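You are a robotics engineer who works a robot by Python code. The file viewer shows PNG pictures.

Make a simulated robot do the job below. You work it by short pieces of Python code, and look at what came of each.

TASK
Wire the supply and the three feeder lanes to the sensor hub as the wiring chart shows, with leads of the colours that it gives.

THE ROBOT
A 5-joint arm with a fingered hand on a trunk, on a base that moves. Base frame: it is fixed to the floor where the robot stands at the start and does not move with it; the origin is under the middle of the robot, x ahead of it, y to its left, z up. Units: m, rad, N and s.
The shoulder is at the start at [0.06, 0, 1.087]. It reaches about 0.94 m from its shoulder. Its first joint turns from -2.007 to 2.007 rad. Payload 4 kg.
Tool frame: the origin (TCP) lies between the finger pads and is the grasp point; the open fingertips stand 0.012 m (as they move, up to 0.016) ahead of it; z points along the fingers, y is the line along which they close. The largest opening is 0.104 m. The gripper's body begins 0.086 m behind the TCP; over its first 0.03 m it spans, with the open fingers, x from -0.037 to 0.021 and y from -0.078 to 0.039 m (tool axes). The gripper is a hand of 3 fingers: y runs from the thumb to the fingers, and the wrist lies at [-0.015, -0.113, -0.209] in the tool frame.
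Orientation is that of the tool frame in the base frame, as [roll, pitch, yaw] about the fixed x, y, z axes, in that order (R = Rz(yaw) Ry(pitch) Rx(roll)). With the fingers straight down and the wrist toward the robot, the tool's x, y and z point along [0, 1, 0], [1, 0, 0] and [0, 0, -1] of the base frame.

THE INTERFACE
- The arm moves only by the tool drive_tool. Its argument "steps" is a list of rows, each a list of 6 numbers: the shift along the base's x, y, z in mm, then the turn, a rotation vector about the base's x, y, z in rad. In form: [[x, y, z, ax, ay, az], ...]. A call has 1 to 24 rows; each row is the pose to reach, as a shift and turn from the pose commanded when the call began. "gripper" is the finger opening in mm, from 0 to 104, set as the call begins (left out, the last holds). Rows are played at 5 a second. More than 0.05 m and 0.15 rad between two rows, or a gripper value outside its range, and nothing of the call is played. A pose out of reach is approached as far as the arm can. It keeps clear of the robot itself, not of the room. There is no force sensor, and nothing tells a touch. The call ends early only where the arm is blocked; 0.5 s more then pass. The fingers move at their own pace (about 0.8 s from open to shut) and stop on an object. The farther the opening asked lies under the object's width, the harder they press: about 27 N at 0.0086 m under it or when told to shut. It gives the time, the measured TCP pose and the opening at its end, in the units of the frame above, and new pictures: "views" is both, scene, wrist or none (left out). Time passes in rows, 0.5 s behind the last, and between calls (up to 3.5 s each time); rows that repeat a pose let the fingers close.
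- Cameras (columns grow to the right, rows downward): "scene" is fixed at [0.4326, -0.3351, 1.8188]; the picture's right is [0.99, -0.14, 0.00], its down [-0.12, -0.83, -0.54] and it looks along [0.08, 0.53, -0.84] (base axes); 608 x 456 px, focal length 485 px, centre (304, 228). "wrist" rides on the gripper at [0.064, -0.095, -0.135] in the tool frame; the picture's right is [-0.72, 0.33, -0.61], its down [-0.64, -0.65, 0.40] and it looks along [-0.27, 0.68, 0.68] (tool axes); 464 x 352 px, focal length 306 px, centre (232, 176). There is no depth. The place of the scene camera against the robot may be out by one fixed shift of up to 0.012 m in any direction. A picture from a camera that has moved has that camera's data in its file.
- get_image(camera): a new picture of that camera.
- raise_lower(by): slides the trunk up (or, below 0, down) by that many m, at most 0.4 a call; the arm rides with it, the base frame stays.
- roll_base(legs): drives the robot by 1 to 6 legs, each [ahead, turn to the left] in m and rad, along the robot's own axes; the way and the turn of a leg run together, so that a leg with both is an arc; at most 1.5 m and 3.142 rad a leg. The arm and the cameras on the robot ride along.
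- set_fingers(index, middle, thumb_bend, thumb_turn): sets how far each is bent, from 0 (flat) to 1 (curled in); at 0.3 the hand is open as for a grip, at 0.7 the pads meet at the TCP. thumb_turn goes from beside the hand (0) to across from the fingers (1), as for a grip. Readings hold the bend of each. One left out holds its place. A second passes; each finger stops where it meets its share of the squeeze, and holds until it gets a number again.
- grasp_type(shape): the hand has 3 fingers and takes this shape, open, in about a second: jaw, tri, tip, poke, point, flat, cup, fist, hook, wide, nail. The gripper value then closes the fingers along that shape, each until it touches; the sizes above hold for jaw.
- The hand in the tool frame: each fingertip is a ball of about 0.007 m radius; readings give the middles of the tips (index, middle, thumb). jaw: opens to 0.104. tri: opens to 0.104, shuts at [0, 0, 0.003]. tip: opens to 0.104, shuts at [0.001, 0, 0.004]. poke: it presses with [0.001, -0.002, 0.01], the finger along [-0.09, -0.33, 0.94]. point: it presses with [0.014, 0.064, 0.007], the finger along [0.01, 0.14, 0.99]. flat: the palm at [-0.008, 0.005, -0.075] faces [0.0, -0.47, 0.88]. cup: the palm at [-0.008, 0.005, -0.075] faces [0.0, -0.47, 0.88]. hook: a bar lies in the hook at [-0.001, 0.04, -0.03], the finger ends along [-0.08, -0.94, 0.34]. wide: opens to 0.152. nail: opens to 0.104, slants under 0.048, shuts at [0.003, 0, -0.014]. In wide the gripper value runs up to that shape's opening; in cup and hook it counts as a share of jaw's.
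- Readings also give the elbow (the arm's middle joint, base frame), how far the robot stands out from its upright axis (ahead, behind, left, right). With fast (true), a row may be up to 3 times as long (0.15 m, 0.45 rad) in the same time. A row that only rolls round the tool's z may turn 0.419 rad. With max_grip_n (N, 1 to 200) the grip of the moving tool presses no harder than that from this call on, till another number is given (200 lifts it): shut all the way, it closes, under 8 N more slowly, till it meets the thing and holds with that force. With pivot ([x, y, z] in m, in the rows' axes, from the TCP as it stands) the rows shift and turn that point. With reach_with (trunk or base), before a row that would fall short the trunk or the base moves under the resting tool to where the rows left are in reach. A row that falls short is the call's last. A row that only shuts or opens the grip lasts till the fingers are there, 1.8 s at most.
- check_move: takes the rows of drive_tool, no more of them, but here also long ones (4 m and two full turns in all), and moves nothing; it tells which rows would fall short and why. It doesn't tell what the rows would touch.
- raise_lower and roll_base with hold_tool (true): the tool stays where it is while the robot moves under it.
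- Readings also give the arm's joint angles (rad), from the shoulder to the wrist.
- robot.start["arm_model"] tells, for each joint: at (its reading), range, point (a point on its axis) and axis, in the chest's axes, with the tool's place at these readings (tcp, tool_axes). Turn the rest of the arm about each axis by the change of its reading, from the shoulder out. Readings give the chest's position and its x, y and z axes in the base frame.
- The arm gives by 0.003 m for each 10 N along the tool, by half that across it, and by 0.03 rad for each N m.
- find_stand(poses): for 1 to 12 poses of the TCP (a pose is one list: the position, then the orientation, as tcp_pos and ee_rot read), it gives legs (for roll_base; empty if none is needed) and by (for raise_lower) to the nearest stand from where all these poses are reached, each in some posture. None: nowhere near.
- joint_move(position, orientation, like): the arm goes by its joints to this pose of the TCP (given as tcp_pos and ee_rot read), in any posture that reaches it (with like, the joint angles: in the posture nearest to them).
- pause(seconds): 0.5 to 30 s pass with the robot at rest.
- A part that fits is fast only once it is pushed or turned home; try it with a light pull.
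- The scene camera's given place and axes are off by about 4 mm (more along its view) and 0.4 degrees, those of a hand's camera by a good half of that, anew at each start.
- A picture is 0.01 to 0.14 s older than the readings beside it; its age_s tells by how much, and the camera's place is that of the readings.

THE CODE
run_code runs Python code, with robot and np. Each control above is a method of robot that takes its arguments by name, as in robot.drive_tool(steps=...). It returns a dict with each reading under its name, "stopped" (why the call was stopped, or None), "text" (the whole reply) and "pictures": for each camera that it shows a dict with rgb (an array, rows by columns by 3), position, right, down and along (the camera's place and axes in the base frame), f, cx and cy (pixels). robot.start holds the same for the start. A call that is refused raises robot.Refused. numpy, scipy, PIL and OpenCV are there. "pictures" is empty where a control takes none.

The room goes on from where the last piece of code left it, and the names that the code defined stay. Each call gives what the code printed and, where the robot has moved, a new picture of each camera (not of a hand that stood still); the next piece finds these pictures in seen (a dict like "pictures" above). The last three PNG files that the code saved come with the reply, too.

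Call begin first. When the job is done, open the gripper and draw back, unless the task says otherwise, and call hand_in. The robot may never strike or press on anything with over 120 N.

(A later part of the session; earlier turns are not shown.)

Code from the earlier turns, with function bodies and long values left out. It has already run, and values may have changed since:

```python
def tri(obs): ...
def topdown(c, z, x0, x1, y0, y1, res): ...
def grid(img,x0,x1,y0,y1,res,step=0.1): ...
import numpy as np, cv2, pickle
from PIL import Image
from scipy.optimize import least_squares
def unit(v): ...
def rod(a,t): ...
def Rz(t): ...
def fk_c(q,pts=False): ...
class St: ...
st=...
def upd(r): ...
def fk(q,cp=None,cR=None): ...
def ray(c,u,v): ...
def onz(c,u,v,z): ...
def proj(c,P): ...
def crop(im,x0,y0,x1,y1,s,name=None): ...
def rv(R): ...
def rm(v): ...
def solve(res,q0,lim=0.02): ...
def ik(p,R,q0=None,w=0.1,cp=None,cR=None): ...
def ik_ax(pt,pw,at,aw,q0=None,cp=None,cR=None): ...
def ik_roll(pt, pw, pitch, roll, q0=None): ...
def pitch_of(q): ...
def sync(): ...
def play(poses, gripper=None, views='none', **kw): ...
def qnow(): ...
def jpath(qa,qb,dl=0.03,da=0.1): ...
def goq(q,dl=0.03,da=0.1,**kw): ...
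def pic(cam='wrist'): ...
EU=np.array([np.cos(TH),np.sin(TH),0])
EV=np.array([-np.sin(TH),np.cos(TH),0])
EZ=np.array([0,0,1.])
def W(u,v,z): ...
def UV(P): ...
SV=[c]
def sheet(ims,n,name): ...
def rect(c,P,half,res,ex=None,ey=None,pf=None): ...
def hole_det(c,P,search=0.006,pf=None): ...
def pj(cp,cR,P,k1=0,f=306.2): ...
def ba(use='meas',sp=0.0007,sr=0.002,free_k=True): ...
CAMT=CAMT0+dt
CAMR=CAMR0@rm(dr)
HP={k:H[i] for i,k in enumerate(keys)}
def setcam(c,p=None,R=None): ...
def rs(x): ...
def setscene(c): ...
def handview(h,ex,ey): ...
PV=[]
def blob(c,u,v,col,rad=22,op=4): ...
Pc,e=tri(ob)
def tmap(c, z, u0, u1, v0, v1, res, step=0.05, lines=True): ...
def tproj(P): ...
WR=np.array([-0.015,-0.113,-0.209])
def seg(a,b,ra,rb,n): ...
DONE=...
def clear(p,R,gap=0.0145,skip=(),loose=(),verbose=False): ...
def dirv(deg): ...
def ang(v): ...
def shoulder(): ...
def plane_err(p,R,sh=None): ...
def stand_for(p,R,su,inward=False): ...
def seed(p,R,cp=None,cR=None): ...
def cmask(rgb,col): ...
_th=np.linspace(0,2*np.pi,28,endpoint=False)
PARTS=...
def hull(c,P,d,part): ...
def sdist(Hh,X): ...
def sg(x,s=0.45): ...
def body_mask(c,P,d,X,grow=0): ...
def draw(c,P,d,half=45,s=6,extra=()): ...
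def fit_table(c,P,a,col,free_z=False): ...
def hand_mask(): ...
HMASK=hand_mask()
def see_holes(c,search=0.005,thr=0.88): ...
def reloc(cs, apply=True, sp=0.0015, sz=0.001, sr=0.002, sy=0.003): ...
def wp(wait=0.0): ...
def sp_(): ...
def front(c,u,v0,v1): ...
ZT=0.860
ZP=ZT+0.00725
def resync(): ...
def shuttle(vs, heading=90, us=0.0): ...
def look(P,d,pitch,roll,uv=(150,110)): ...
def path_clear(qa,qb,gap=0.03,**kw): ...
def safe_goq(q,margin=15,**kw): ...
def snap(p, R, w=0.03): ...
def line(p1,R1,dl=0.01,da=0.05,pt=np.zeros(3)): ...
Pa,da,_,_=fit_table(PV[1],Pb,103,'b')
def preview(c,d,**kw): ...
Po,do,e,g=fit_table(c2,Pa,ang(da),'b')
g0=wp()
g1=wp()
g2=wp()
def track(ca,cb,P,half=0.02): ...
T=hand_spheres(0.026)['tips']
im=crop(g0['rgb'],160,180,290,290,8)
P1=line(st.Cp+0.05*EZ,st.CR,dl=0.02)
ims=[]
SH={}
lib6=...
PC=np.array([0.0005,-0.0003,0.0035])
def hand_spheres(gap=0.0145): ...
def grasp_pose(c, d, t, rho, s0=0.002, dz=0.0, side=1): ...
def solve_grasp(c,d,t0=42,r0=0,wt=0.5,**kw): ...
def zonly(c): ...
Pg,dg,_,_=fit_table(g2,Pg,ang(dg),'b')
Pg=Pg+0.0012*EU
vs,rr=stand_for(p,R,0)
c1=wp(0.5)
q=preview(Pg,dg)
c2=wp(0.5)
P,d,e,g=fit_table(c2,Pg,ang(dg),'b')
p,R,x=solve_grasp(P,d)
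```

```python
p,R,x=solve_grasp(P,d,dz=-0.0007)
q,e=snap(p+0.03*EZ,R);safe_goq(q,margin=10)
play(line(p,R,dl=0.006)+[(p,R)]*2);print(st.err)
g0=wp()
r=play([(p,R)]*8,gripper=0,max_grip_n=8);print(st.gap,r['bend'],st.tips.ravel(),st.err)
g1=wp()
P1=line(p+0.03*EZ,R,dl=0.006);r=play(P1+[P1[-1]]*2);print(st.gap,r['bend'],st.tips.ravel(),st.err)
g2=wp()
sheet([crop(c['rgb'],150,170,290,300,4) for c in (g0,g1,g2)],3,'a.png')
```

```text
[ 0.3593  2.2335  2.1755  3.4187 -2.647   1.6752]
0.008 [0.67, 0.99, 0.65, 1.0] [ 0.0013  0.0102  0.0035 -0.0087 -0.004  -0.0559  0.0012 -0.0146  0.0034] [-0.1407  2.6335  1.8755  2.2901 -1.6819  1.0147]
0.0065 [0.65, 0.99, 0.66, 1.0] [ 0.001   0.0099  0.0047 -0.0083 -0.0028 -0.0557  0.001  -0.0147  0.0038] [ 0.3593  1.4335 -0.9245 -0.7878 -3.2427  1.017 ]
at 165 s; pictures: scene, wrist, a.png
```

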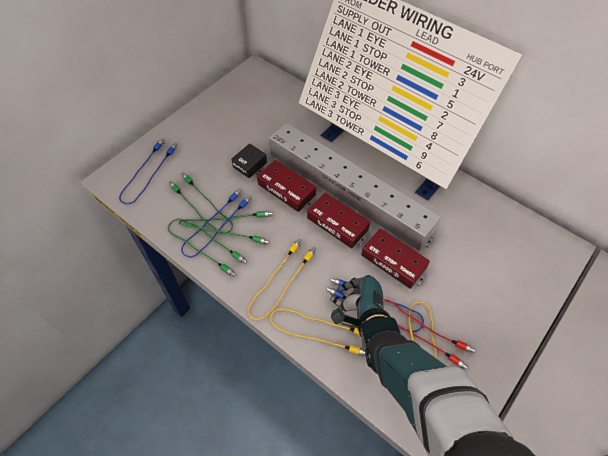

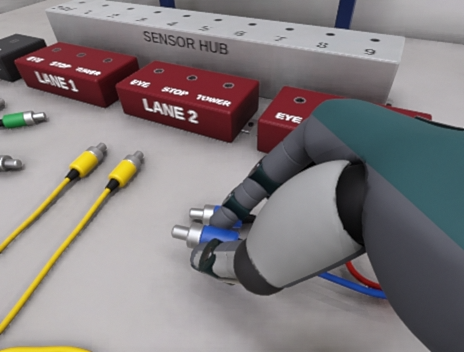

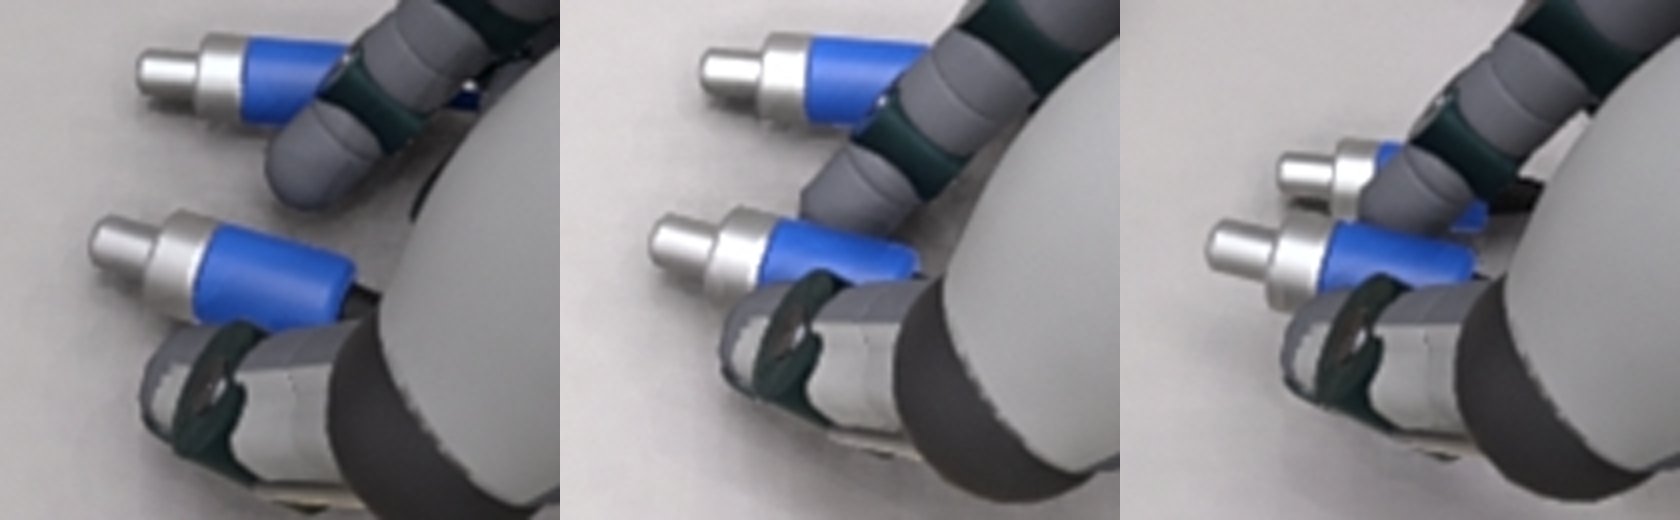

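```python
lib7 = r'''
from scipy.ndimage import map_coordinates, gaussian_filter1d
if 'DIM' not in globals(): DIM=dict(rb=0.00725,sr=-0.010,rn=0.007,sn=0.018,rp=0.0039,sp=0.0285)
def toolcam(c):
    return dict(rgb=c['rgb'],position=CAMT,right=CAMR[:,0],down=CAMR[:,1],along=CAMR[:,2],f=306.2,cx=232.,cy=176.)
def edge_pts(c,P,d,D):
    o=c['position'];v=o-P;vp=v-(v@d)*d;L=np.linalg.norm(vp);b=vp/L;a=np.cross(d,b);X=[];T=[];K=[]
    def side(r,ss,k):
        cs=r/L;sn=np.sqrt(1-cs*cs)
        for sgn in (1,-1):
            for s in ss: X.append(P+s*d+r*(cs*b+sgn*sn*a));T.append(d);K.append(k)
    def arc(r,s,ths,k,near=True):
        for t in np.radians(ths):
            e=(b if near else -b)*np.cos(t)+a*np.sin(t);X.append(P+s*d+r*e);T.append(np.cross(d,e));K.append(k)
    side(D['rb'],np.linspace(D['sr']+0.002,0.009,12),'bs')
    side(D['rn'],np.linspace(0.0115,D['sn']-0.0015,5),'ns')
    side(D['rp'],np.linspace(D['sn']+0.0035,D['sp']-0.002,6),'ps')
    arc(D['rb'],0.010,np.linspace(-65,65,13),'bn',True) if v@d<0.010 else arc(D['rn'],0.010,np.linspace(-60,60,13),'bn',True)
    arc(D['rb']-0.0005,D['sr'],[-65,-55,-45,45,55,65],'br',v@d>D['sr'])
    arc(D['rp']-0.0005,D['sp'],np.linspace(-50,50,7),'pt',v@d<D['sp'])
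    arc(D['rn']-0.0004,D['sn'],[-68,-58,-48,48,58,68],'nf',v@d<D['sn'])
    return np.array(X),np.array(T),np.array(K)
def edge_meas(c,P,d,D,col,rng,ok=None):
    X,T,K=edge_pts(c,P,d,D);uv=proj(c,X);t=proj(c,X+T*1e-4)-uv;t/=np.linalg.norm(t,axis=1)[:,None];n=np.c_[t[:,1],-t[:,0]]
    im=c['rgb'].astype(np.float32);off=np.arange(-rng-1,rng+1.01,0.25)
    G=uv[:,None,None]+off[None,:,None,None]*n[:,None,None]+np.array([-0.7,0,0.7])[None,None,:,None]*t[:,None,None]
    V=np.stack([map_coordinates(im[...,k],[G[...,1]-.5,G[...,0]-.5],order=3,mode='nearest').mean(-1) for k in range(3)],-1)
    dV=gaussian_filter1d(V,1.6,axis=1,order=1)*4
    g=np.linalg.norm(dV,axis=-1)
    cv={'b':[-.5,-.5,1],'g':[-.5,1,-.5],'r':[1,-.5,-.5],'y':[.5,.5,-1]}[col]
    gc=np.abs(dV@np.array(cv))*1.5
    isb=np.isin(K,['bs','bn','br']);g[isb]=gc[isb]
    gw=g*np.exp(-0.5*(off/(rng*0.9))**2);gw[:,:4]=0;gw[:,-4:]=0
    i=gw.argmax(1);r=np.arange(len(i));e=np.zeros(len(i));w=np.zeros(len(i))
    for j in r:
        k=i[j]
        while 1<k<len(off)-2 and max(g[j,k-1],g[j,k+1])>g[j,k]: k+=1 if g[j,k+1]>g[j,k-1] else -1
        den=g[j,k-1]-2*g[j,k]+g[j,k+1]
        if den<0 and abs(off[k])<=rng+0.3: e[j]=off[k]+0.25*0.5*(g[j,k-1]-g[j,k+1])/den;w[j]=np.clip((g[j,k]-8)/30,0,1)
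    if ok is not None: w*=ok(uv)
    return uv+e[:,None]*n,n,w,K
def fit_edges(cs,P,d,col,prior,ok=None,dims=(),rngs=(3,2,1.2,1.0),sig=0.2):
    D=dict(DIM);a=unit(np.cross(d,[0.3,0.5,0.8]));b=np.cross(d,a);P0,d0=P.copy(),d.copy();x=np.zeros(5+len(dims))
    def un(x):
        D=dict(DIM)
        for i,k in enumerate(dims): D[k]+=x[5+i]*1e-3
        return P0+x[:3]*1e-3,unit(d0+(x[3]*a+x[4]*b)*0.02),D
    for rng in rngs:
        P,d,D=un(x);M=[edge_meas(c,P,d,D,col,rng,ok) for c in cs]
        def res(x):
            P,d,D=un(x);out=[]
            for c,(m,n,w,K) in zip(cs,M):
                e=((proj(c,edge_pts(c,P,d,D)[0])-m)*n).sum(1)/(sig*max(1,rng/1.2));out.append(w*np.sign(e)*np.sqrt(2*np.log1p(e*e/2)))
            return np.concatenate(out+[prior(P,d)])
        s=least_squares(res,x+1e-3,diff_step=1e-3*np.ones(len(x)),jac='3-point') if False else least_squares(res,x);x=s.x
    P,d,D=un(x);return P,d,D,M
def draw_e(c,P,d,M,half=42,s=8,extra=()):
    uv=proj(c,P+0.008*d);x0=int(uv[0]-half);y0=int(uv[1]-half*0.7)
    im=crop(c['rgb'],x0,y0,x0+2*half,y0+int(1.4*half),s);m,n,w,K=M
    E=proj(c,edge_pts(c,P,d,DIM)[0])
    for a,b,ww in zip(E,m,w):
        cv2.circle(im,tuple(np.round((a-[x0,y0])*s-.5).astype(int)),1,(255,0,255),-1)
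        if ww>0.2: cv2.circle(im,tuple(np.round((b-[x0,y0])*s-.5).astype(int)),3,(0,255,0),1)
    for E in extra: cv2.polylines(im,[(((proj(c,E)-[x0,y0])*s-0.5)*8).astype(np.int32)],True,(0,255,255),1,cv2.LINE_AA,3)
    return im
'''
open('lib7.py','w').write(lib7);exec(lib7)
ims=[]
for c,P_,a_,col in [(c2,P,ang(d),'b'),(c2,Po,ang(do),'b'),(PV[0],Pc,7,'y'),(PV[1],Pa,108,'b'),(PV[2],W(0.44,-0.40,ZP),-65,'y'),(SV[3],W(0.507,-0.205,ZP),3,'y')]:
    P_,d_,e,g=fit_table(c,P_,a_,col)
    P3,d3,D,M=fit_edges([c],P_,d_,col,lambda P,d:np.array([(P[2]-ZP)/1e-5,d[2]/0.005]),dims=('rb','sr','rn','sn','rp','sp'))
    print(UV(P3),ang(d3),ang(d_),{k:round(v*1000,2) for k,v in D.items()})
    if len(ims)<4: ims.append(draw_e(c,P3,d3,M[0],40,7))
sheet(ims,2,'a.png')
```

```text
[ 0.4664 -0.3217  0.8672] 96.12113872440266 97.00587681619105 {'rb': np.float64(7.15), 'sr': np.float64(-8.72), 'rn': np.float64(7.53), 'sn': np.float64(17.89), 'rp': np.float64(1.86), 'sp': np.float64(29.06)}
[ 0.5051 -0.3068  0.8672] 107.09954879951883 110.2303624800948 {'rb': np.float64(7.13), 'sr': np.float64(-8.47), 'rn': np.float64(7.2), 'sn': np.float64(18.1), 'rp': np.float64(1.73), 'sp': np.float64(28.8)}
[ 0.5035 -0.1654  0.8673] 7.176806919173102 6.908421288636644 {'rb': np.float64(7.05), 'sr': np.float64(-9.45), 'rn': np.float64(7.54), 'sn': np.float64(18.07), 'rp': np.float64(2.91), 'sp': np.float64(27.88)}
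[ 0.5048 -0.3078  0.8673] 109.92274688094938 108.34078285611014 {'rb': np.float64(7.06), 'sr': np.float64(-9.0), 'rn': np.float64(4.06), 'sn': np.float64(17.28), 'rp': np.float64(1.59), 'sp': np.float64(28.1)}
[ 0.4384 -0.3987  0.8673] -67.4441557679173 -67.35362111542905 {'rb': np.float64(7.02), 'sr': np.float64(-9.6), 'rn': np.float64(4.7), 'sn': np.float64(18.18), 'rp': np.float64(2.4), 'sp': np.float64(27.72)}
[ 0.5076 -0.2052  0.8673] 6.77976492610878 6.889707062459236 {'rb': np.float64(6.97), 'sr': np.float64(-9.29), 'rn': np.float64(7.35), 'sn': np.float64(18.01), 'rp': np.float64(1.09), 'sp': np.float64(27.35)}
at 165 s; pictures: a.png
```

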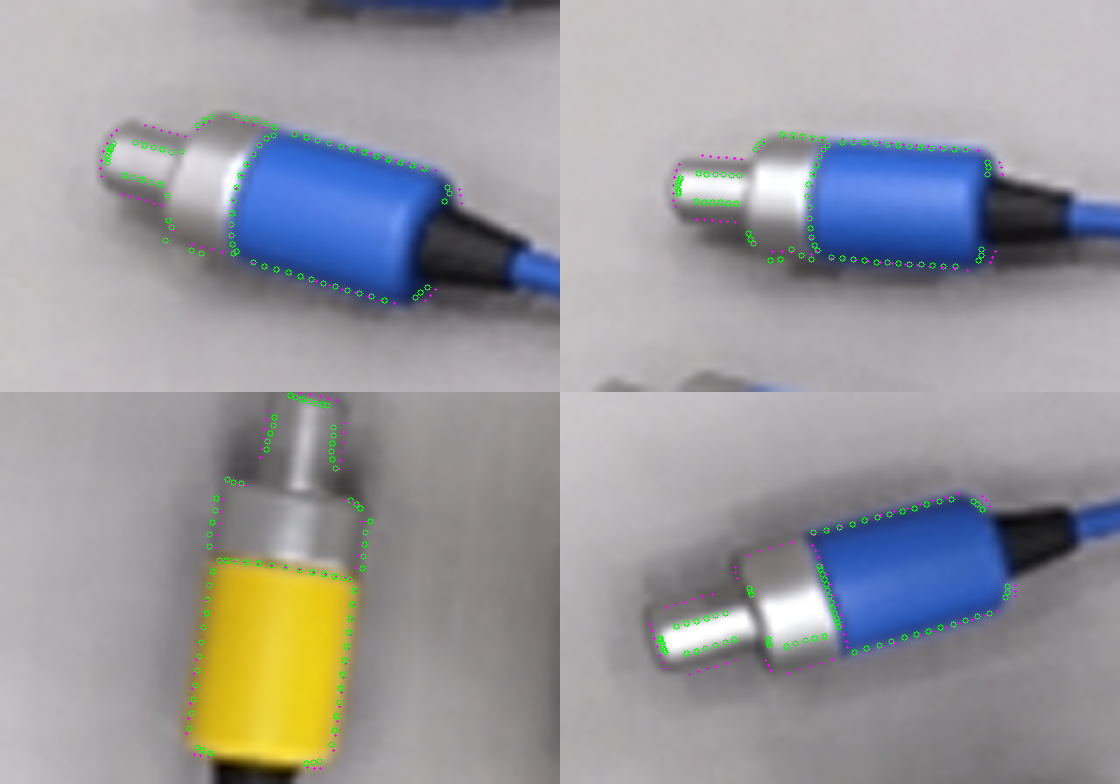

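```python
lib8 = r'''
DIM=dict(rb=0.00705,sr=-0.0095,rn=0.0073,sn=0.018,rp=0.0039,sp=0.0285)
def edge_meas(c,P,d,D,col,rng,ok=None):
    X,T,K=edge_pts(c,P,d,D);uv=proj(c,X);t=proj(c,X+T*1e-4)-uv;t/=np.linalg.norm(t,axis=1)[:,None];n=np.c_[t[:,1],-t[:,0]]
    sx=(X-P)@d;O=X-P-sx[:,None]*d
    O[np.isin(K,['bn','pt','nf'])]=d*0.005;O[K=='br']=-d*0.005
    n*=np.sign(((proj(c,X+O*0.1)-uv)*n).sum(1))[:,None]
    im=c['rgb'].astype(np.float32);off=np.arange(-rng-1,rng+1.01,0.25)
    G=uv[:,None,None]+off[None,:,None,None]*n[:,None,None]+np.array([-0.7,0,0.7])[None,None,:,None]*t[:,None,None]
    V=np.stack([map_coordinates(im[...,k],[G[...,1]-.5,G[...,0]-.5],order=3,mode='nearest').mean(-1) for k in range(3)],-1)
    D1=lambda A: gaussian_filter1d(A,1.6,axis=1,order=1,mode='nearest')*4
    cv={'b':[-.5,-.5,1],'g':[-.5,1,-.5],'r':[1,-.5,-.5],'y':[.5,.5,-1]}[col]
    gc=-D1(V@np.array(cv))*1.5
    ch=V.max(-1)-V.min(-1);colbg=ch[:,-3:].mean(1)>35
    g=np.where(colbg[:,None],D1(ch)*2,D1(V.mean(-1))*2)
    isb=np.isin(K,['bs','bn','br']);g[isb]=gc[isb];g=np.maximum(g,0)
    gw=g*np.exp(-0.5*(off/(rng*0.9))**2);gw[:,:4]=0;gw[:,-4:]=0
    i=gw.argmax(1);r=np.arange(len(i));e=np.zeros(len(i));w=np.zeros(len(i))
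    for j in r:
        k=i[j]
        while 1<k<len(off)-2 and max(g[j,k-1],g[j,k+1])>g[j,k]: k+=1 if g[j,k+1]>g[j,k-1] else -1
        if not 0<k<len(off)-1: continue
        den=g[j,k-1]-2*g[j,k]+g[j,k+1]
        if den<0 and abs(off[k])<=rng+0.3: e[j]=off[k]+0.25*0.5*(g[j,k-1]-g[j,k+1])/den;w[j]=np.clip((g[j,k]-12)/30,0,1)
    if ok is not None: w*=ok(uv)
    return uv+e[:,None]*n,n,w,K
THUMB=np.array([(189,252),(194,243),(205,238),(216,237),(222,239),(243,237),(247,222),(262,205),(300,200),(300,320),(189,320)],np.float32)
def ok_hand(uv): return np.array([cv2.pointPolygonTest(THUMB,(float(a),float(b)),True)<-1.0 for a,b in uv])
def inhand(c,col,P0,d0,y0=None,sy=0.0006,sa=0.03,rngs=(4,3,2,1.2,1.0),dims=()):
    tc=toolcam(c)
    def prior(P,d):
        s=(PC-P)@d;X=P+s*d
        return np.array([(X[1]-(y0 if y0 is not None else -0.002))/sy,d[1]/sa])
    P,d,D,M=fit_edges([tc],P0,d0,col,prior,ok=ok_hand,rngs=rngs,dims=dims)
    s=(PC-P)@d;tip=P+DIM['sp']*d
    print('inhand tip',tip*1000,'t %.1f ytilt %.1f s %.1f'%(np.degrees(np.arctan2(d[2],d[0])),np.degrees(np.arcsin(d[1])),s*1000),'off',(P+s*d-PC)*1000,'n %.0f'%M[0][2].sum(),{k:round(D[k]*1000,2) for k in dims})
    return P,d,M[0]
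'''
open('lib8.py','w').write(lib8);exec(lib8)
for c,P_,a_,col in [(c2,P,ang(d),'b'),(c2,Po,ang(do),'b'),(PV[0],Pc,7,'y'),(PV[1],Pa,108,'b'),(PV[2],W(0.44,-0.40,ZP),-65,'y')]:
    P_,d_,e,g=fit_table(c,P_,a_,col)
    P3,d3,D,M=fit_edges([c],P_,d_,col,lambda P,d:np.array([(P[2]-ZP)/1e-5,d[2]/0.005]),dims=('rb','sr','rn','sn','rp','sp'))
    print(UV(P3),ang(d3),ang(d_),{k:round(float(v)*1000,2) for k,v in D.items()})
t=np.radians(42);dh=np.array([np.cos(t),0,np.sin(t)]);Ph=PC-0.002*dh+np.array([0,-0.001,0]);ims=[]
Ph,dh,M=inhand(g2,'b',Ph,dh);ims.append(draw_e(toolcam(g2),Ph,dh,M))
for F in (16,27):
    r=play([(st.Cp,st.CR)]*5,gripper=0,max_grip_n=F);print(F,st.gap,r['bend'],st.tips.ravel())
    g3=wp();Ph,dh,M=inhand(g3,'b',Ph,dh);ims.append(draw_e(toolcam(g3),Ph,dh,M))
g3=wp(3);Ph,dh,M=inhand(g3,'b',Ph,dh);ims.append(draw_e(toolcam(g3),Ph,dh,M));print(st.gap,st.tips.ravel())
sheet(ims,2,'a.png')
```

```text
[ 0.4664 -0.3217  0.8673] 96.21262826931024 97.00587681619105 {'rb': 7.15, 'sr': -8.71, 'rn': 7.56, 'sn': 17.92, 'rp': 4.02, 'sp': 28.99}
[ 0.5051 -0.3068  0.8673] 108.54737464841998 110.2303624800948 {'rb': 7.12, 'sr': -8.56, 'rn': 7.49, 'sn': 17.92, 'rp': 3.98, 'sp': 29.11}
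[ 0.5035 -0.1654  0.8673] 7.132039635967765 6.908421288636644 {'rb': 7.05, 'sr': -9.44, 'rn': 7.57, 'sn': 19.24, 'rp': 4.18, 'sp': 29.14}
[ 0.5047 -0.3073  0.8673] 108.51162283340093 108.34078285611014 {'rb': 7.06, 'sr': -9.52, 'rn': 7.56, 'sn': 18.0, 'rp': 4.14, 'sp': 28.91}
[ 0.4384 -0.3987  0.8673] -67.35731308413402 -67.35362111542905 {'rb': 7.02, 'sr': -9.59, 'rn': 7.47, 'sn': 16.58, 'rp': 4.16, 'sp': 28.82}
inhand tip [18.9707 -3.0349 21.9562] t 41.2 ytilt -4.1 s 2.3 off [-1.1866 -0.877   1.2618] n 46 {}
16 0.0067 [0.66, 1.0, 0.66, 1.0] [ 0.0015  0.0094  0.0039 -0.0081 -0.0025 -0.0589  0.0019 -0.013   0.003 ]
inhand tip [19.6913 -2.5338 21.225 ] t 41.1 ytilt -2.3 s 2.3 off [-0.5308 -1.1649  0.5366] n 46 {}
27 0.0056 [0.65, 1.0, 0.66, 1.0] [ 0.0007  0.0103  0.005  -0.0081 -0.0025 -0.0589  0.0006 -0.0126  0.0021]
inhand tip [19.3719 -2.2205 21.0428] t 41.4 ytilt -2.2 s 2.7 off [-0.4645 -0.9208  0.4722] n 45 {}
inhand tip [18.865  -2.6302 21.6114] t 41.6 ytilt -3.2 s 2.7 off [-0.9316 -0.8889  0.9742] n 46 {}
0.0051 [ 0.0007  0.0103  0.005  -0.0081 -0.0025 -0.0589  0.0006 -0.0126  0.0021]
at 171 s; pictures: scene, wrist, a.png
```

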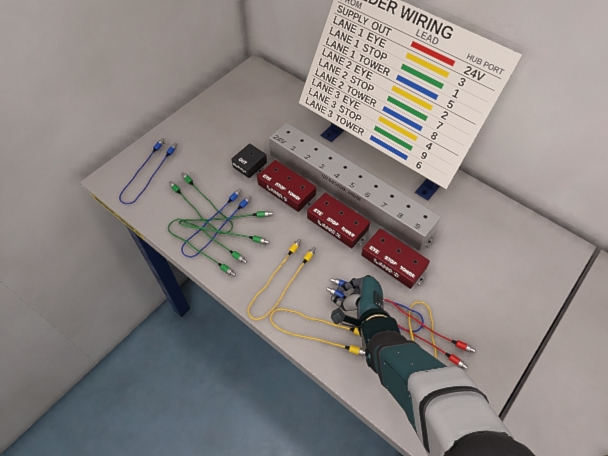

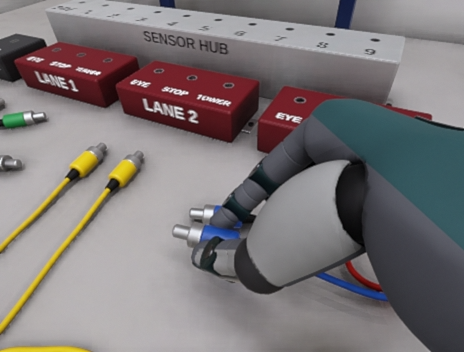

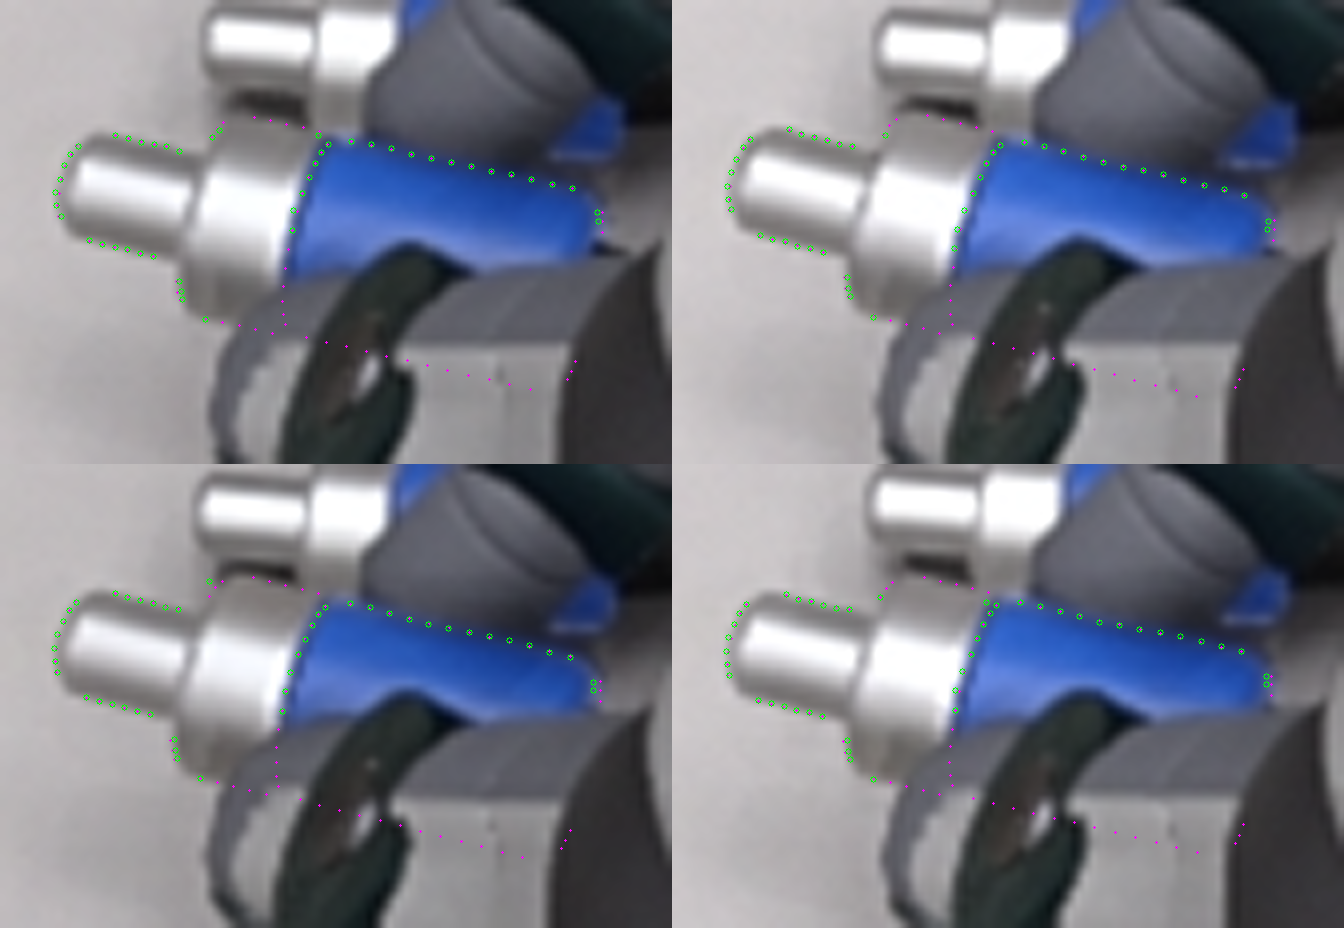

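```python
lib9 = r'''
DIM=dict(rb=0.00707,sr=-0.0093,rn=0.0075,sn=0.018,rp=0.00403,sp=0.029)
def ins_q(k,h,Ph,dh,off=np.zeros(3),q0=None):
    T=HP[k]+h*EZ+off;w=st.cR.T@(T-shoulder())
    q0=np.array([-np.arctan2(w[1],w[0]),1.0,1.5,-0.4,-0.8]) if q0 is None else q0
    q,e=ik_ax(Ph+DIM['sp']*dh,T,dh,-EZ,q0);assert e<1e-4,(e,q);return q
def carry(q,lift=0.03,dl=0.02,da=0.08,margin=5,gap=0.012,**kw):
    # joint path with an arch
    qa=qnow();P=jpath(qa,q,dl,da);n=len(P);out=[];qq=qa
    for i,(p,R) in enumerate(P):
        s=(i+1)/n;p=p+EZ*lift*np.sin(np.pi*s)
        qq,e=ik(p,R,qa+(q-qa)*s);out.append(fk(qq))
    m=min(clear(p,R,gap)[0] for p,R in out);assert m[0]>margin,m
    return play(out+[out[-1]]*2,**kw)
def circ(P,r): return P+r*(np.cos(_th)[:,None]*EU+np.sin(_th)[:,None]*EV)
'''
open('lib9.py','w').write(lib9);exec(lib9)
Ph,dh,M=inhand(g3,'b',Ph,dh,y0=-0.0013)
q=ins_q('3T',0.015,Ph,dh);print(q,qnow(),np.degrees(pitch_of(q)),clear(*fk(ins_q('3T',-0.011,Ph,dh)),0.012))
P1=line(st.Cp+0.04*EZ,st.CR,dl=0.01);play(P1)
carry(ins_q('3T',0.03,Ph,dh));goq(q,dl=0.006)
c=wp(0.5);Ph,dh,M=inhand(c,'b',Ph,dh,y0=-0.0013);print(st.gap,st.tips.ravel(),st.err)
Image.fromarray(draw_e(toolcam(c),Ph,dh,M,70,6)).save('a.png')
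```

```text
inhand tip [18.032  -1.0762 24.1906] t 43.1 ytilt -2.4 s 2.1 off [-2.1258  0.333   2.2913] n 45 {}
[ 0.8732  1.3851  0.9604 -0.2274 -1.0245] [ 0.7293  1.3491  1.2287 -0.3721  0.9824] 58.64071073400243 [(8.2, 'tips', 'L3'), (16.1, 'fing', 'L3'), (18.2, 'thumb', 'L3'), (40.4, 'mid', 'L3'), (44.4, 'tips', 'HUB')]
inhand tip [19.9377 -1.4336 20.9962] t 38.5 ytilt -0.3 s 2.9 off [-1.0069 -0.9742  1.2582] n 14 {}
0.0051 [ 0.0007  0.0103  0.005  -0.0081 -0.0025 -0.0589  0.     -0.0126  0.0034] [ 1.2316  0.114  -0.1172 -0.7255 -3.4034  0.1377]
at 180 s; pictures: scene, wrist, a.png
```

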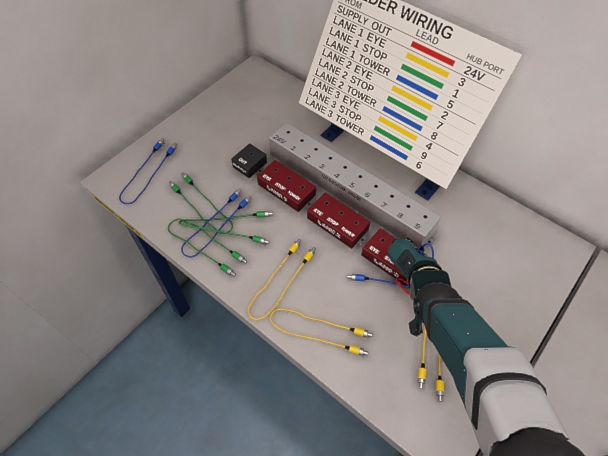

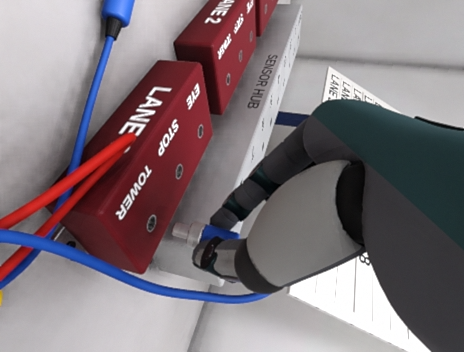

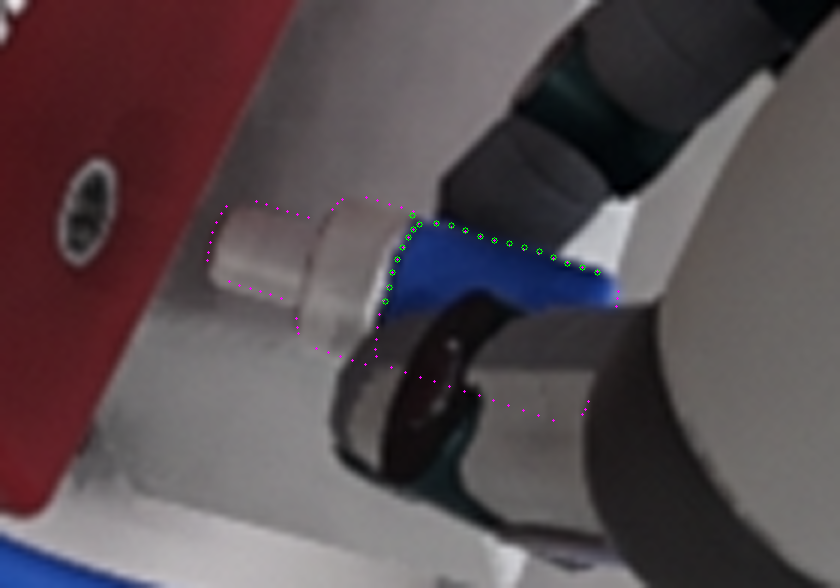

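```python
lib10 = r'''
def hole_fit(c,P,uv0=None,excl=None):
    uv=proj(c,P);sh=np.zeros(2) if uv0 is None else uv0-uv
    E=proj(c,circ(P,0.0062))+sh;x0,y0=np.floor(E.min(0)-2.5).astype(int);x1,y1=np.ceil(E.max(0)+2.5).astype(int)
    if x0<0 or y0<0 or x1>c['rgb'].shape[1] or y1>c['rgb'].shape[0]: return None,0
    I=c['rgb'][y0:y1,x0:x1].astype(float);S=4
    U_,V_=np.meshgrid(x0+(np.arange((x1-x0)*S)+.5)/S,y0+(np.arange((y1-y0)*S)+.5)/S)
    G=np.stack(np.meshgrid(np.arange(x0,x1)+.5,np.arange(y0,y1)+.5),-1).reshape(-1,2)
    m=sdist(E[cv2.convexHull(E.astype(np.float32),returnPoints=False)[:,0]],G)<2
    if excl is not None:
        for Hh in excl: m&=sdist(Hh,G)>1.2
    if m.sum()<20: return None,0
    Y=I.reshape(-1,3)[m]
    def res(x):
        D=c['along']+((U_-x[0]-c['cx'])/c['f'])[...,None]*c['right']+((V_-x[1]-c['cy'])/c['f'])[...,None]*c['down']
        X=c['position']+D*((P[2]-c['position'][2])/D[...,2])[...,None];r=np.hypot(X[...,0]-P[0],X[...,1]-P[1])
        A=[]
        for r0 in (0.00445,0.0057):
            a=cv2.GaussianBlur(sg(r-r0,0.0002),(0,0),0.5*S);A.append(a.reshape(y1-y0,S,x1-x0,S).mean((1,3)).ravel()[m])
        A=np.c_[A[0],A[1],np.ones(m.sum())];return (A@np.linalg.lstsq(A,Y,rcond=None)[0]-Y).ravel()
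    s=least_squares(res,sh+0.01,diff_step=None,max_nfev=25)
    return uv+s.x,1-(s.fun**2).sum()/((Y-Y.mean(0))**2).sum()
def local_pose(c,k,excl=None,rad=0.12,quiet=False):
    # camera pose from holes near socket k
    ob=[];ks=[j for j in HP if j not in DONE and np.linalg.norm(HP[j]-HP[k])<rad and j[0]==k[0] or j==k or (j not in DONE and k[0]!='H' and j[0]!='H' and np.linalg.norm(HP[j]-HP[k])<rad)]
    sh=np.zeros(2)
    for j in sorted(ks,key=lambda j:np.linalg.norm(HP[j]-HP[k])):
        uv=proj(c,HP[j])
        if not(10<uv[0]<455 and 10<uv[1]<343) or (j!=k and HMASK[int(uv[1]),int(uv[0])]): continue
        best=(None,0)
        for o in ([sh] if ob else [sh,sh+[2,0],sh+[-2,0]]):
            d,s=hole_fit(c,HP[j],uv+o,excl)
            if s>best[1]: best=(d,s)
        d,s=best
        if s>0.6 and np.linalg.norm(d-uv)<8: ob.append((j,d,s));sh=d-uv
    def res(x):
        p=c['Cp']+x[:3];R=rm(x[3:])@c['CR']
        return np.concatenate([x[:3]/0.0007,x[3:]/0.003]+[(pj(p+R@CAMT,R@CAMR,HP[j])-d)/0.15 for j,d,s in ob])
    x=least_squares(res,np.zeros(6),x_scale=1e-3,loss='soft_l1',f_scale=2).x
    if not quiet: print('holes',[(j,np.round(d-proj(c,HP[j]),1).tolist(),round(float(s),2)) for j,d,s in ob],'dUV',np.round(UV(x[:3])*1000,2),'rot',np.round(x[3:]*1000,1))
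    c['Tp'],c['TR']=c['Cp']+x[:3],rm(x[3:])@c['CR'];setcam(c,c['Tp'],c['TR']);return x
def measure(k,col,Ph,dh,y0=-0.001,**kw):
    c=wp();Ph,dh,M=inhand(c,col,Ph,dh,y0=y0,**kw);tc=toolcam(c)
    ex=[hull(tc,Ph,dh,'pin'),hull(tc,Ph,dh,'nut')]
    local_pose(c,k,ex)
    tip=c['Tp']+c['TR']@(Ph+DIM['sp']*dh);dw=c['TR']@dh;e=tip-HP[k]
    f=unit((HP[k]-c['position'])*[1,1,0]);l=np.cross(EZ,f)
    print('tip-hole: fwd %.2f left %.2f up %.2f | lean fwd %.1f left %.1f | gap %.1f'%(e@f*1e3,e@l*1e3,e[2]*1e3,np.degrees(dw@f),np.degrees(dw@l),st.gap*1e3))
    ring=(circ(HP[k],0.0045)-c['Tp'])@c['TR']
    im=draw_e(tc,Ph,dh,M,48,6,extra=[ring])
    return Ph,dh,dict(c=c,e=e,f=f,l=l,im=im,dw=dw)
'''
open('lib10.py','w').write(lib10);exec(lib10)
Ph,dh,M=inhand(g3,'b',Ph,dh,y0=-0.001)
goq(ins_q('3T',0.003,Ph,dh,q0=qnow()),dl=0.004);robot.pause(seconds=0.5)
Ph,dh,m=measure('3T','b',Ph,dh);Image.fromarray(m['im']).save('a.png')
```

```text
inhand tip [18.0082 -1.0247 24.2833] t 43.0 ytilt -2.4 s 2.0 off [-2.1973  0.4125  2.378 ] n 45 {}
inhand tip [19.5668 -1.9202 21.7711] t 38.8 ytilt -1.8 s 2.7 off [-1.4443 -0.8005  1.7538] n 12 {}
holes [('3T', [-0.2, -1.9], 0.79), ('3S', [-0.7, -1.7], 0.83), ('3E', [-0.6, -1.8], 0.89)] dUV [ 0.66 -0.89  0.4 ] rot [ 2.6  1.8 -2.5]
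tip-hole: fwd -2.70 left -0.20 up 3.94 | lean fwd -3.1 left 3.0 | gap 5.0
at 182 s; pictures: scene, wrist, a.png
```

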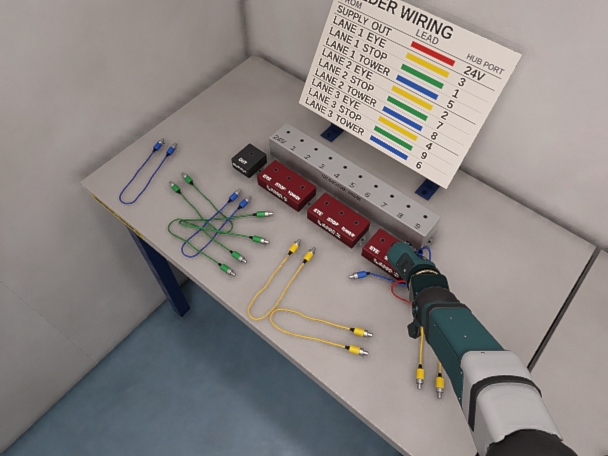

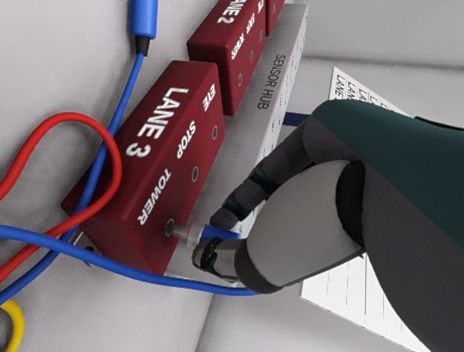

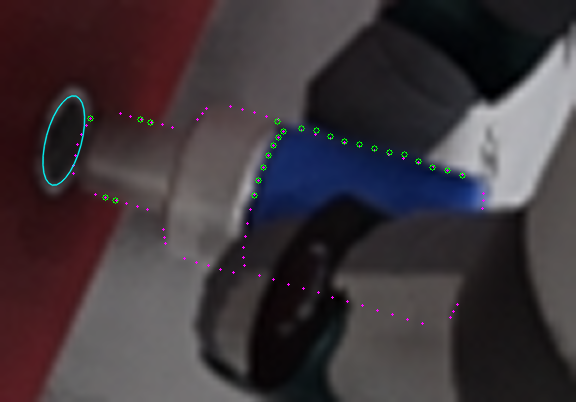

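```python
def enh(im,lo=0,g=0.6):
    a=im.astype(float);hi=np.percentile(a,97);return (np.clip((a-lo)/(hi-lo),0,1)**g*255).astype(np.uint8)
def sideview(c,k,Pw=None,dw=None,res=0.00008,hw=0.018,top=0.042,bot=0.008):
    f=unit((HP[k]-c['position'])*[1,1,0]);l=np.cross(EZ,f);Cn=HP[k]+EZ*(top-bot)/2
    im=enh(rect(c,Cn,(hw,(top+bot)/2),res,-l,-EZ)).copy()
    def px(X):
        o=c['position'];D=X-o;Y=o+D*(((Cn-o)@f)/(D@f))[...,None]-Cn
        return np.stack([(hw-Y@l)/res,((top+bot)/2-Y@EZ)/res],-1)
    for X in px(circ(HP[k],0.0057)): cv2.circle(im,tuple(np.round(X).astype(int)),1,(0,255,255),-1)
    if Pw is not None:
        for X in px(edge_pts(c,Pw,dw,DIM)[0]): cv2.circle(im,tuple(np.round(X).astype(int)),1,(0,255,0),-1)
    return im
c=m['c'];Image.fromarray(np.hstack([sideview(c,'3T'),sideview(c,'3T',c['Tp']+c['TR']@Ph,c['TR']@dh)])).save('a.png')
```

```text
at 182 s; pictures: a.png
```

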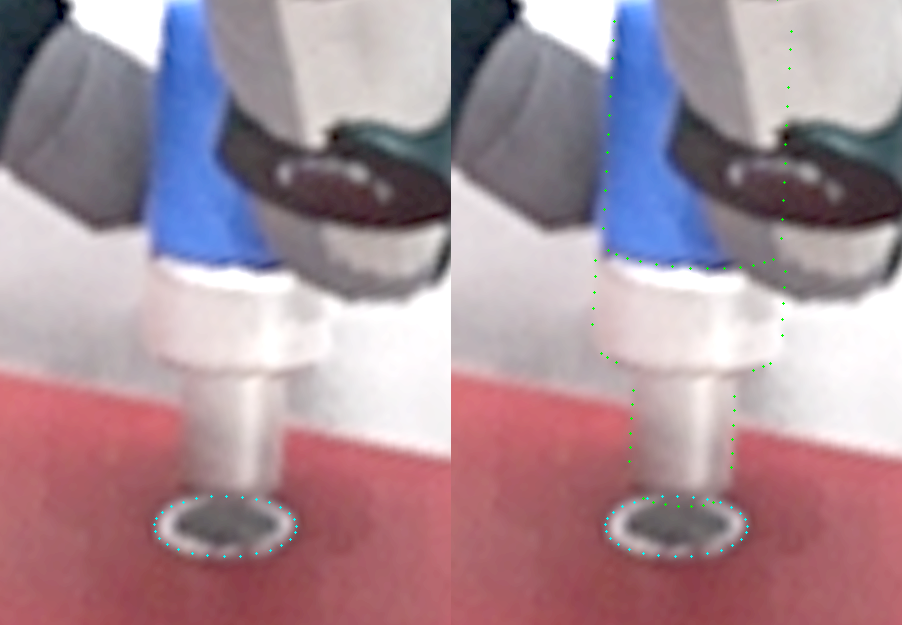

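```python
src=lib8.replace("w[j]=np.clip((g[j,k]-12)/30,0,1)","w[j]=np.clip((g[j,k]-6*gain)/(25*gain),0,1)").replace("    D1=lambda A:","    gain=np.clip(V.mean()/130,0.35,1.2)\n    D1=lambda A:").replace(">35\n",">35*gain\n").replace("DIM=dict(rb=0.00705,sr=-0.0095,rn=0.0073,sn=0.018,rp=0.0039,sp=0.0285)","")
src=src.replace("g=np.where(colbg[:,None],D1(ch)*2,D1(V.mean(-1))*2)","g=np.where(colbg[:,None],D1(ch/(V.max(-1)+10))*200*gain,D1(V.mean(-1))*2)")
lib8=src;open('lib8.py','w').write(lib8);exec(lib8)
def table_inhand(c,col,Ph,dh):
    ob=see_holes(c,0.008,0.75)
    def res(x):
        p=c['Cp']+x[:3];R=rm(x[3:])@c['CR']
        return np.concatenate([x[:3]/[0.0007,0.0007,0.002],x[3:]/0.004]+[(pj(p+R@CAMT,R@CAMR,HP[j])-d)/0.15 for j,d,s in ob])
    x=least_squares(res,np.zeros(6),x_scale=1e-3,loss='soft_l1',f_scale=2).x;print(len(ob),UV(x[:3])*1000,x[3:]*1000)
    p=c['Cp']+x[:3];R=rm(x[3:])@c['CR']
    P,d,D,M=fit_edges([toolcam(c)],Ph,dh,col,lambda P,d:np.array([((p+R@P)[2]-ZP)/0.0001,(R@d)[2]/0.003]),ok=ok_hand,rngs=(4,3,2,1.2,1))
    s=(PC-P)@d;print('table: tip',(P+DIM['sp']*d)*1000,'t %.1f ytilt %.1f'%(np.degrees(np.arctan2(d[2],d[0])),np.degrees(np.arcsin(d[1]))),'off',(P+s*d-PC)*1000,UV(p+R@P),ang(R@d))
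    return P,d
Pt,dtt=table_inhand(g1,'b',Ph,dh)
for c in (g1,g2,g3): inhand(c,'b',Pt,dtt,y0=-0.001,sy=0.01,sa=1)
inhand(m['c'],'b',Ph,dh,y0=-0.001,sy=0.01,sa=1);inhand(m['c'],'b',Ph,dh,y0=-0.001);
```

```text
0 [0. 0. 0.] [0. 0. 0.]
table: tip [19.9144 -3.2485 20.6623] t 42.2 ytilt -2.0 off [ 0.1667 -2.0375 -0.2902] [ 0.4645 -0.3233  0.8672] 99.01262341922522
inhand tip [18.18   -0.9618 23.7969] t 44.6 ytilt -0.6 s 2.2 off [-1.4226 -0.3869  1.4351] n 45 {}
inhand tip [18.068  -1.3377 24.85  ] t 42.4 ytilt -3.6 s 1.6 off [-2.6225  0.662   2.9368] n 47 {}
inhand tip [17.9257 -0.8255 24.6659] t 42.7 ytilt -2.7 s 1.8 off [-2.509   0.7736  2.7742] n 46 {}
inhand tip [19.7107 -2.4145 21.1997] t 39.1 ytilt -2.1 s 2.9 off [-1.0463 -1.1387  1.2186] n 32 {}
inhand tip [19.6386 -2.3044 21.3621] t 39.2 ytilt -2.1 s 2.8 off [-1.1373 -1.038   1.3346] n 32 {}
at 182 s; pictures: none, as the robot has not moved
```

```python
lib11 = r'''
def inhand2(c,col,P0,d0,ref,rngs=(3,2,1.2,1.0),sy=0.0001,sa=0.008):
    # ref: (y of the axis at the pinch, y part of the direction)
    def prior(P,d):
        X=P+((PC-P)@d)*d;return np.array([(X[1]-ref[0])/sy,(d[1]-ref[1])/sa])
    P,d,D,M=fit_edges([toolcam(c)],P0,d0,col,prior,ok=ok_hand,rngs=rngs)
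    s=(PC-P)@d;print('inhand t %.1f ytilt %.1f s %.1f'%(np.degrees(np.arctan2(d[2],d[0])),np.degrees(np.arcsin(d[1])),s*1000),'off',np.round((P+s*d-PC)*1000,1),'n %.0f'%M[0][2].sum())
    return P,d,M[0]
def getref(P,d): return ((P+((PC-P)@d)*d)[1],d[1])
class Hd: pass
if 'hd' not in globals(): hd=Hd()
def measure(k,holes=True):
    c=wp();hd.P,hd.d,M=inhand2(c,hd.col,hd.P,hd.d,hd.ref);tc=toolcam(c)
    local_pose(c,k,[hull(tc,hd.P,hd.d,'pin'),hull(tc,hd.P,hd.d,'nut')])
    Pw=c['Tp']+c['TR']@hd.P;dw=c['TR']@hd.d;e=Pw+DIM['sp']*dw-HP[k]
    f=unit((HP[k]-c['position'])*[1,1,0]);l=np.cross(EZ,f)
    print('tip-hole: fwd %.2f left %.2f up %.2f | lean fwd %.1f left %.1f | gap %.1f'%(e@f*1e3,e@l*1e3,e[2]*1e3,np.degrees(dw@f),np.degrees(dw@l),st.gap*1e3))
    hd.m=dict(c=c,e=e,f=f,l=l,dw=dw,im=sideview(c,k,Pw,dw,res=0.00011,hw=0.016))
    # offset of the true tip from the commanded one
    hd.bias=(Pw+DIM['sp']*dw)-(c['Cp']+c['CR']@(hd.P+DIM['sp']*hd.d))
    return hd.m
def tip_to(k,h,off=np.zeros(3),dl=0.002,hold=2,**kw):
    q=ins_q(k,h,hd.P,hd.d,off-hd.bias,q0=qnow());p,R=fk(q)
    P=line(p,R,dl=dl,da=0.03,pt=hd.P+DIM['sp']*hd.d);return play(P+[P[-1]]*hold,**kw)
def down(dz,dl=0.001,hold=2,**kw):
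    tip=hd.P+DIM['sp']*hd.d;T=st.Cp+st.CR@tip-dz*EZ
    q,e=ik_ax(tip,T,hd.d,st.CR@hd.d,qnow());p,R=fk(q);P=line(p,R,dl=dl,pt=tip);return play(P+[P[-1]]*hold,**kw)
'''
open('lib11.py','w').write(lib11);exec(lib11)
hd.P,hd.d,hd.col=Ph,dh,'b';hd.ref=(-0.0003,-0.04);ims=[]
m=measure('3T');tip_to('3T',0.002);m=measure('3T');ims.append(m['im'])
tip_to('3T',0.001);m=measure('3T');ims.append(m['im'])
down(0.002);m=measure('3T');ims.append(m['im'])
down(0.002);m=measure('3T');ims.append(m['im']);print(st.err)
sheet(ims,4,'a.png')
```

```text
inhand t 39.1 ytilt -2.6 s 2.4 off [-2.  -0.   2.4] n 32
holes [('3T', [-0.2, -1.9], 0.79), ('3S', [-0.7, -1.7], 0.82), ('3E', [-0.6, -1.7], 0.89)] dUV [ 0.66 -0.89  0.4 ] rot [ 2.6  1.8 -2.5]
tip-hole: fwd -1.69 left -0.40 up 3.65 | lean fwd -3.3 left 2.1 | gap 5.0
inhand t 34.0 ytilt -2.8 s 1.8 off [-1.8 -0.   2.7] n 38
holes [('3T', [0.4, -0.4], 0.81), ('3S', [-0.1, -0.2], 0.81), ('3E', [0.1, -0.5], 0.92)] dUV [ 0.   -0.33 -0.04] rot [ 1.   0.9 -1.4]
tip-hole: fwd -2.37 left 1.93 up 0.78 | lean fwd -4.4 left 2.6 | gap 3.8
inhand t 38.1 ytilt -1.7 s 2.1 off [-1.8  0.   2.4] n 38
holes [('3T', [0.9, -0.9], 0.76), ('3S', [0.5, -0.9], 0.76), ('3E', [0.6, -1.0], 0.88)] dUV [ 0.55 -0.42 -0.35] rot [ 1.   0.6 -2.2]
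tip-hole: fwd 2.17 left -0.78 up 1.24 | lean fwd 4.1 left -1.1 | gap 3.8
inhand t 31.0 ytilt -3.2 s 1.7 off [-1.6 -0.1  2.6] n 40
holes [('3T', [-0.4, -1.9], 0.89), ('3S', [-0.7, -1.5], 0.8), ('3E', [-0.5, -1.4], 0.83)] dUV [ 0.4  -0.87  0.67] rot [ 1.1  0.7 -0.4]
tip-hole: fwd -1.36 left -0.02 up -0.51 | lean fwd -2.8 left 1.3 | gap 3.8
inhand t 35.4 ytilt -3.2 s 3.1 off [-0.6  0.   0.9] n 37
holes [('3T', [0.3, 1.9], 0.85)] dUV [-0.6   0.75 -0.5 ] rot [0.  0.4 0.1]
tip-hole: fwd -1.38 left 1.86 up -2.16 | lean fwd 0.9 left -1.1 | gap 5.0
[ 0.7064  0.505  -0.1175 -1.6101  3.8123 -0.9504]
at 187 s; pictures: scene, wrist, a.png
```

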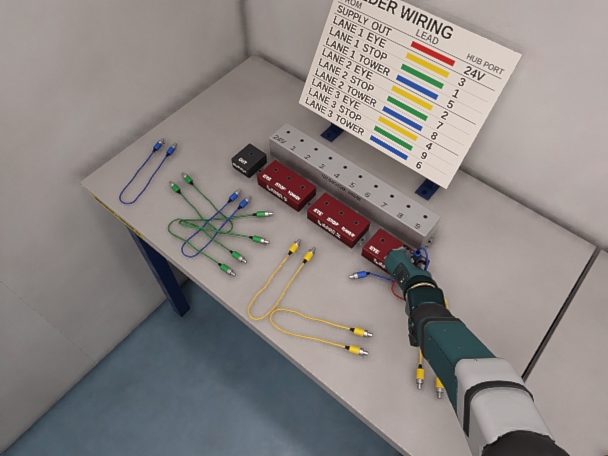

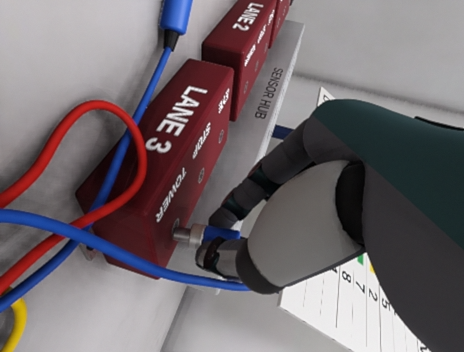

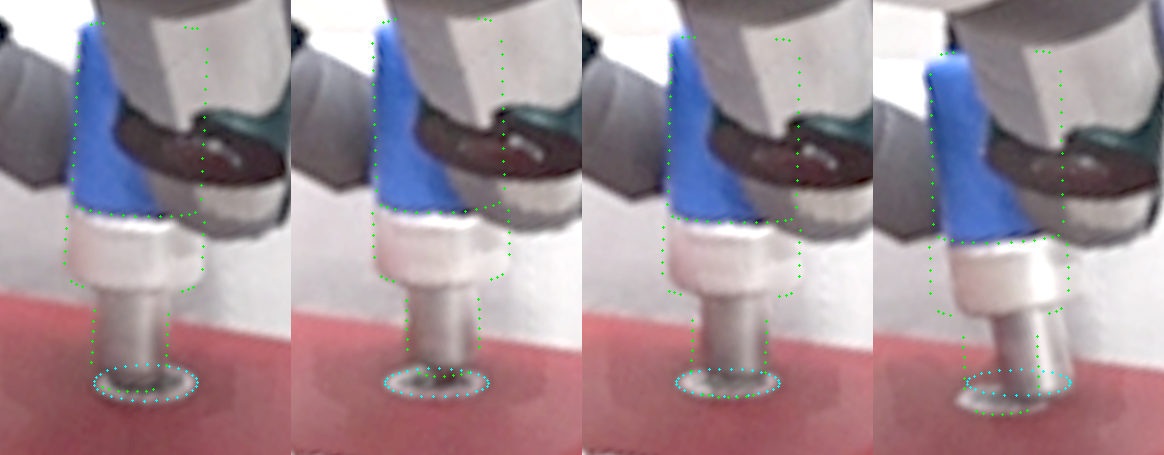

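```python
cT=hd.m['c']
down(-0.006);cU=wp(0.5);print(st.gap,st.tips.ravel())
x=local_pose(cU,'3T')
Image.fromarray(np.hstack([sideview(cT,'3T',res=0.00007),sideview(cU,'3T',res=0.00007)])).save('a.png')
```

```text
0.0018 [ 0.0006  0.0102  0.0047 -0.0081 -0.0025 -0.0589 -0.0007 -0.0126  0.0041]
holes [('3T', [-0.2, -1.7], 0.8), ('3S', [-0.5, -1.4], 0.77), ('3E', [-0.3, -1.2], 0.93)] dUV [ 0.39 -0.78  0.49] rot [ 0.9  0.5 -0.3]
at 189 s; pictures: scene, wrist, a.png
```

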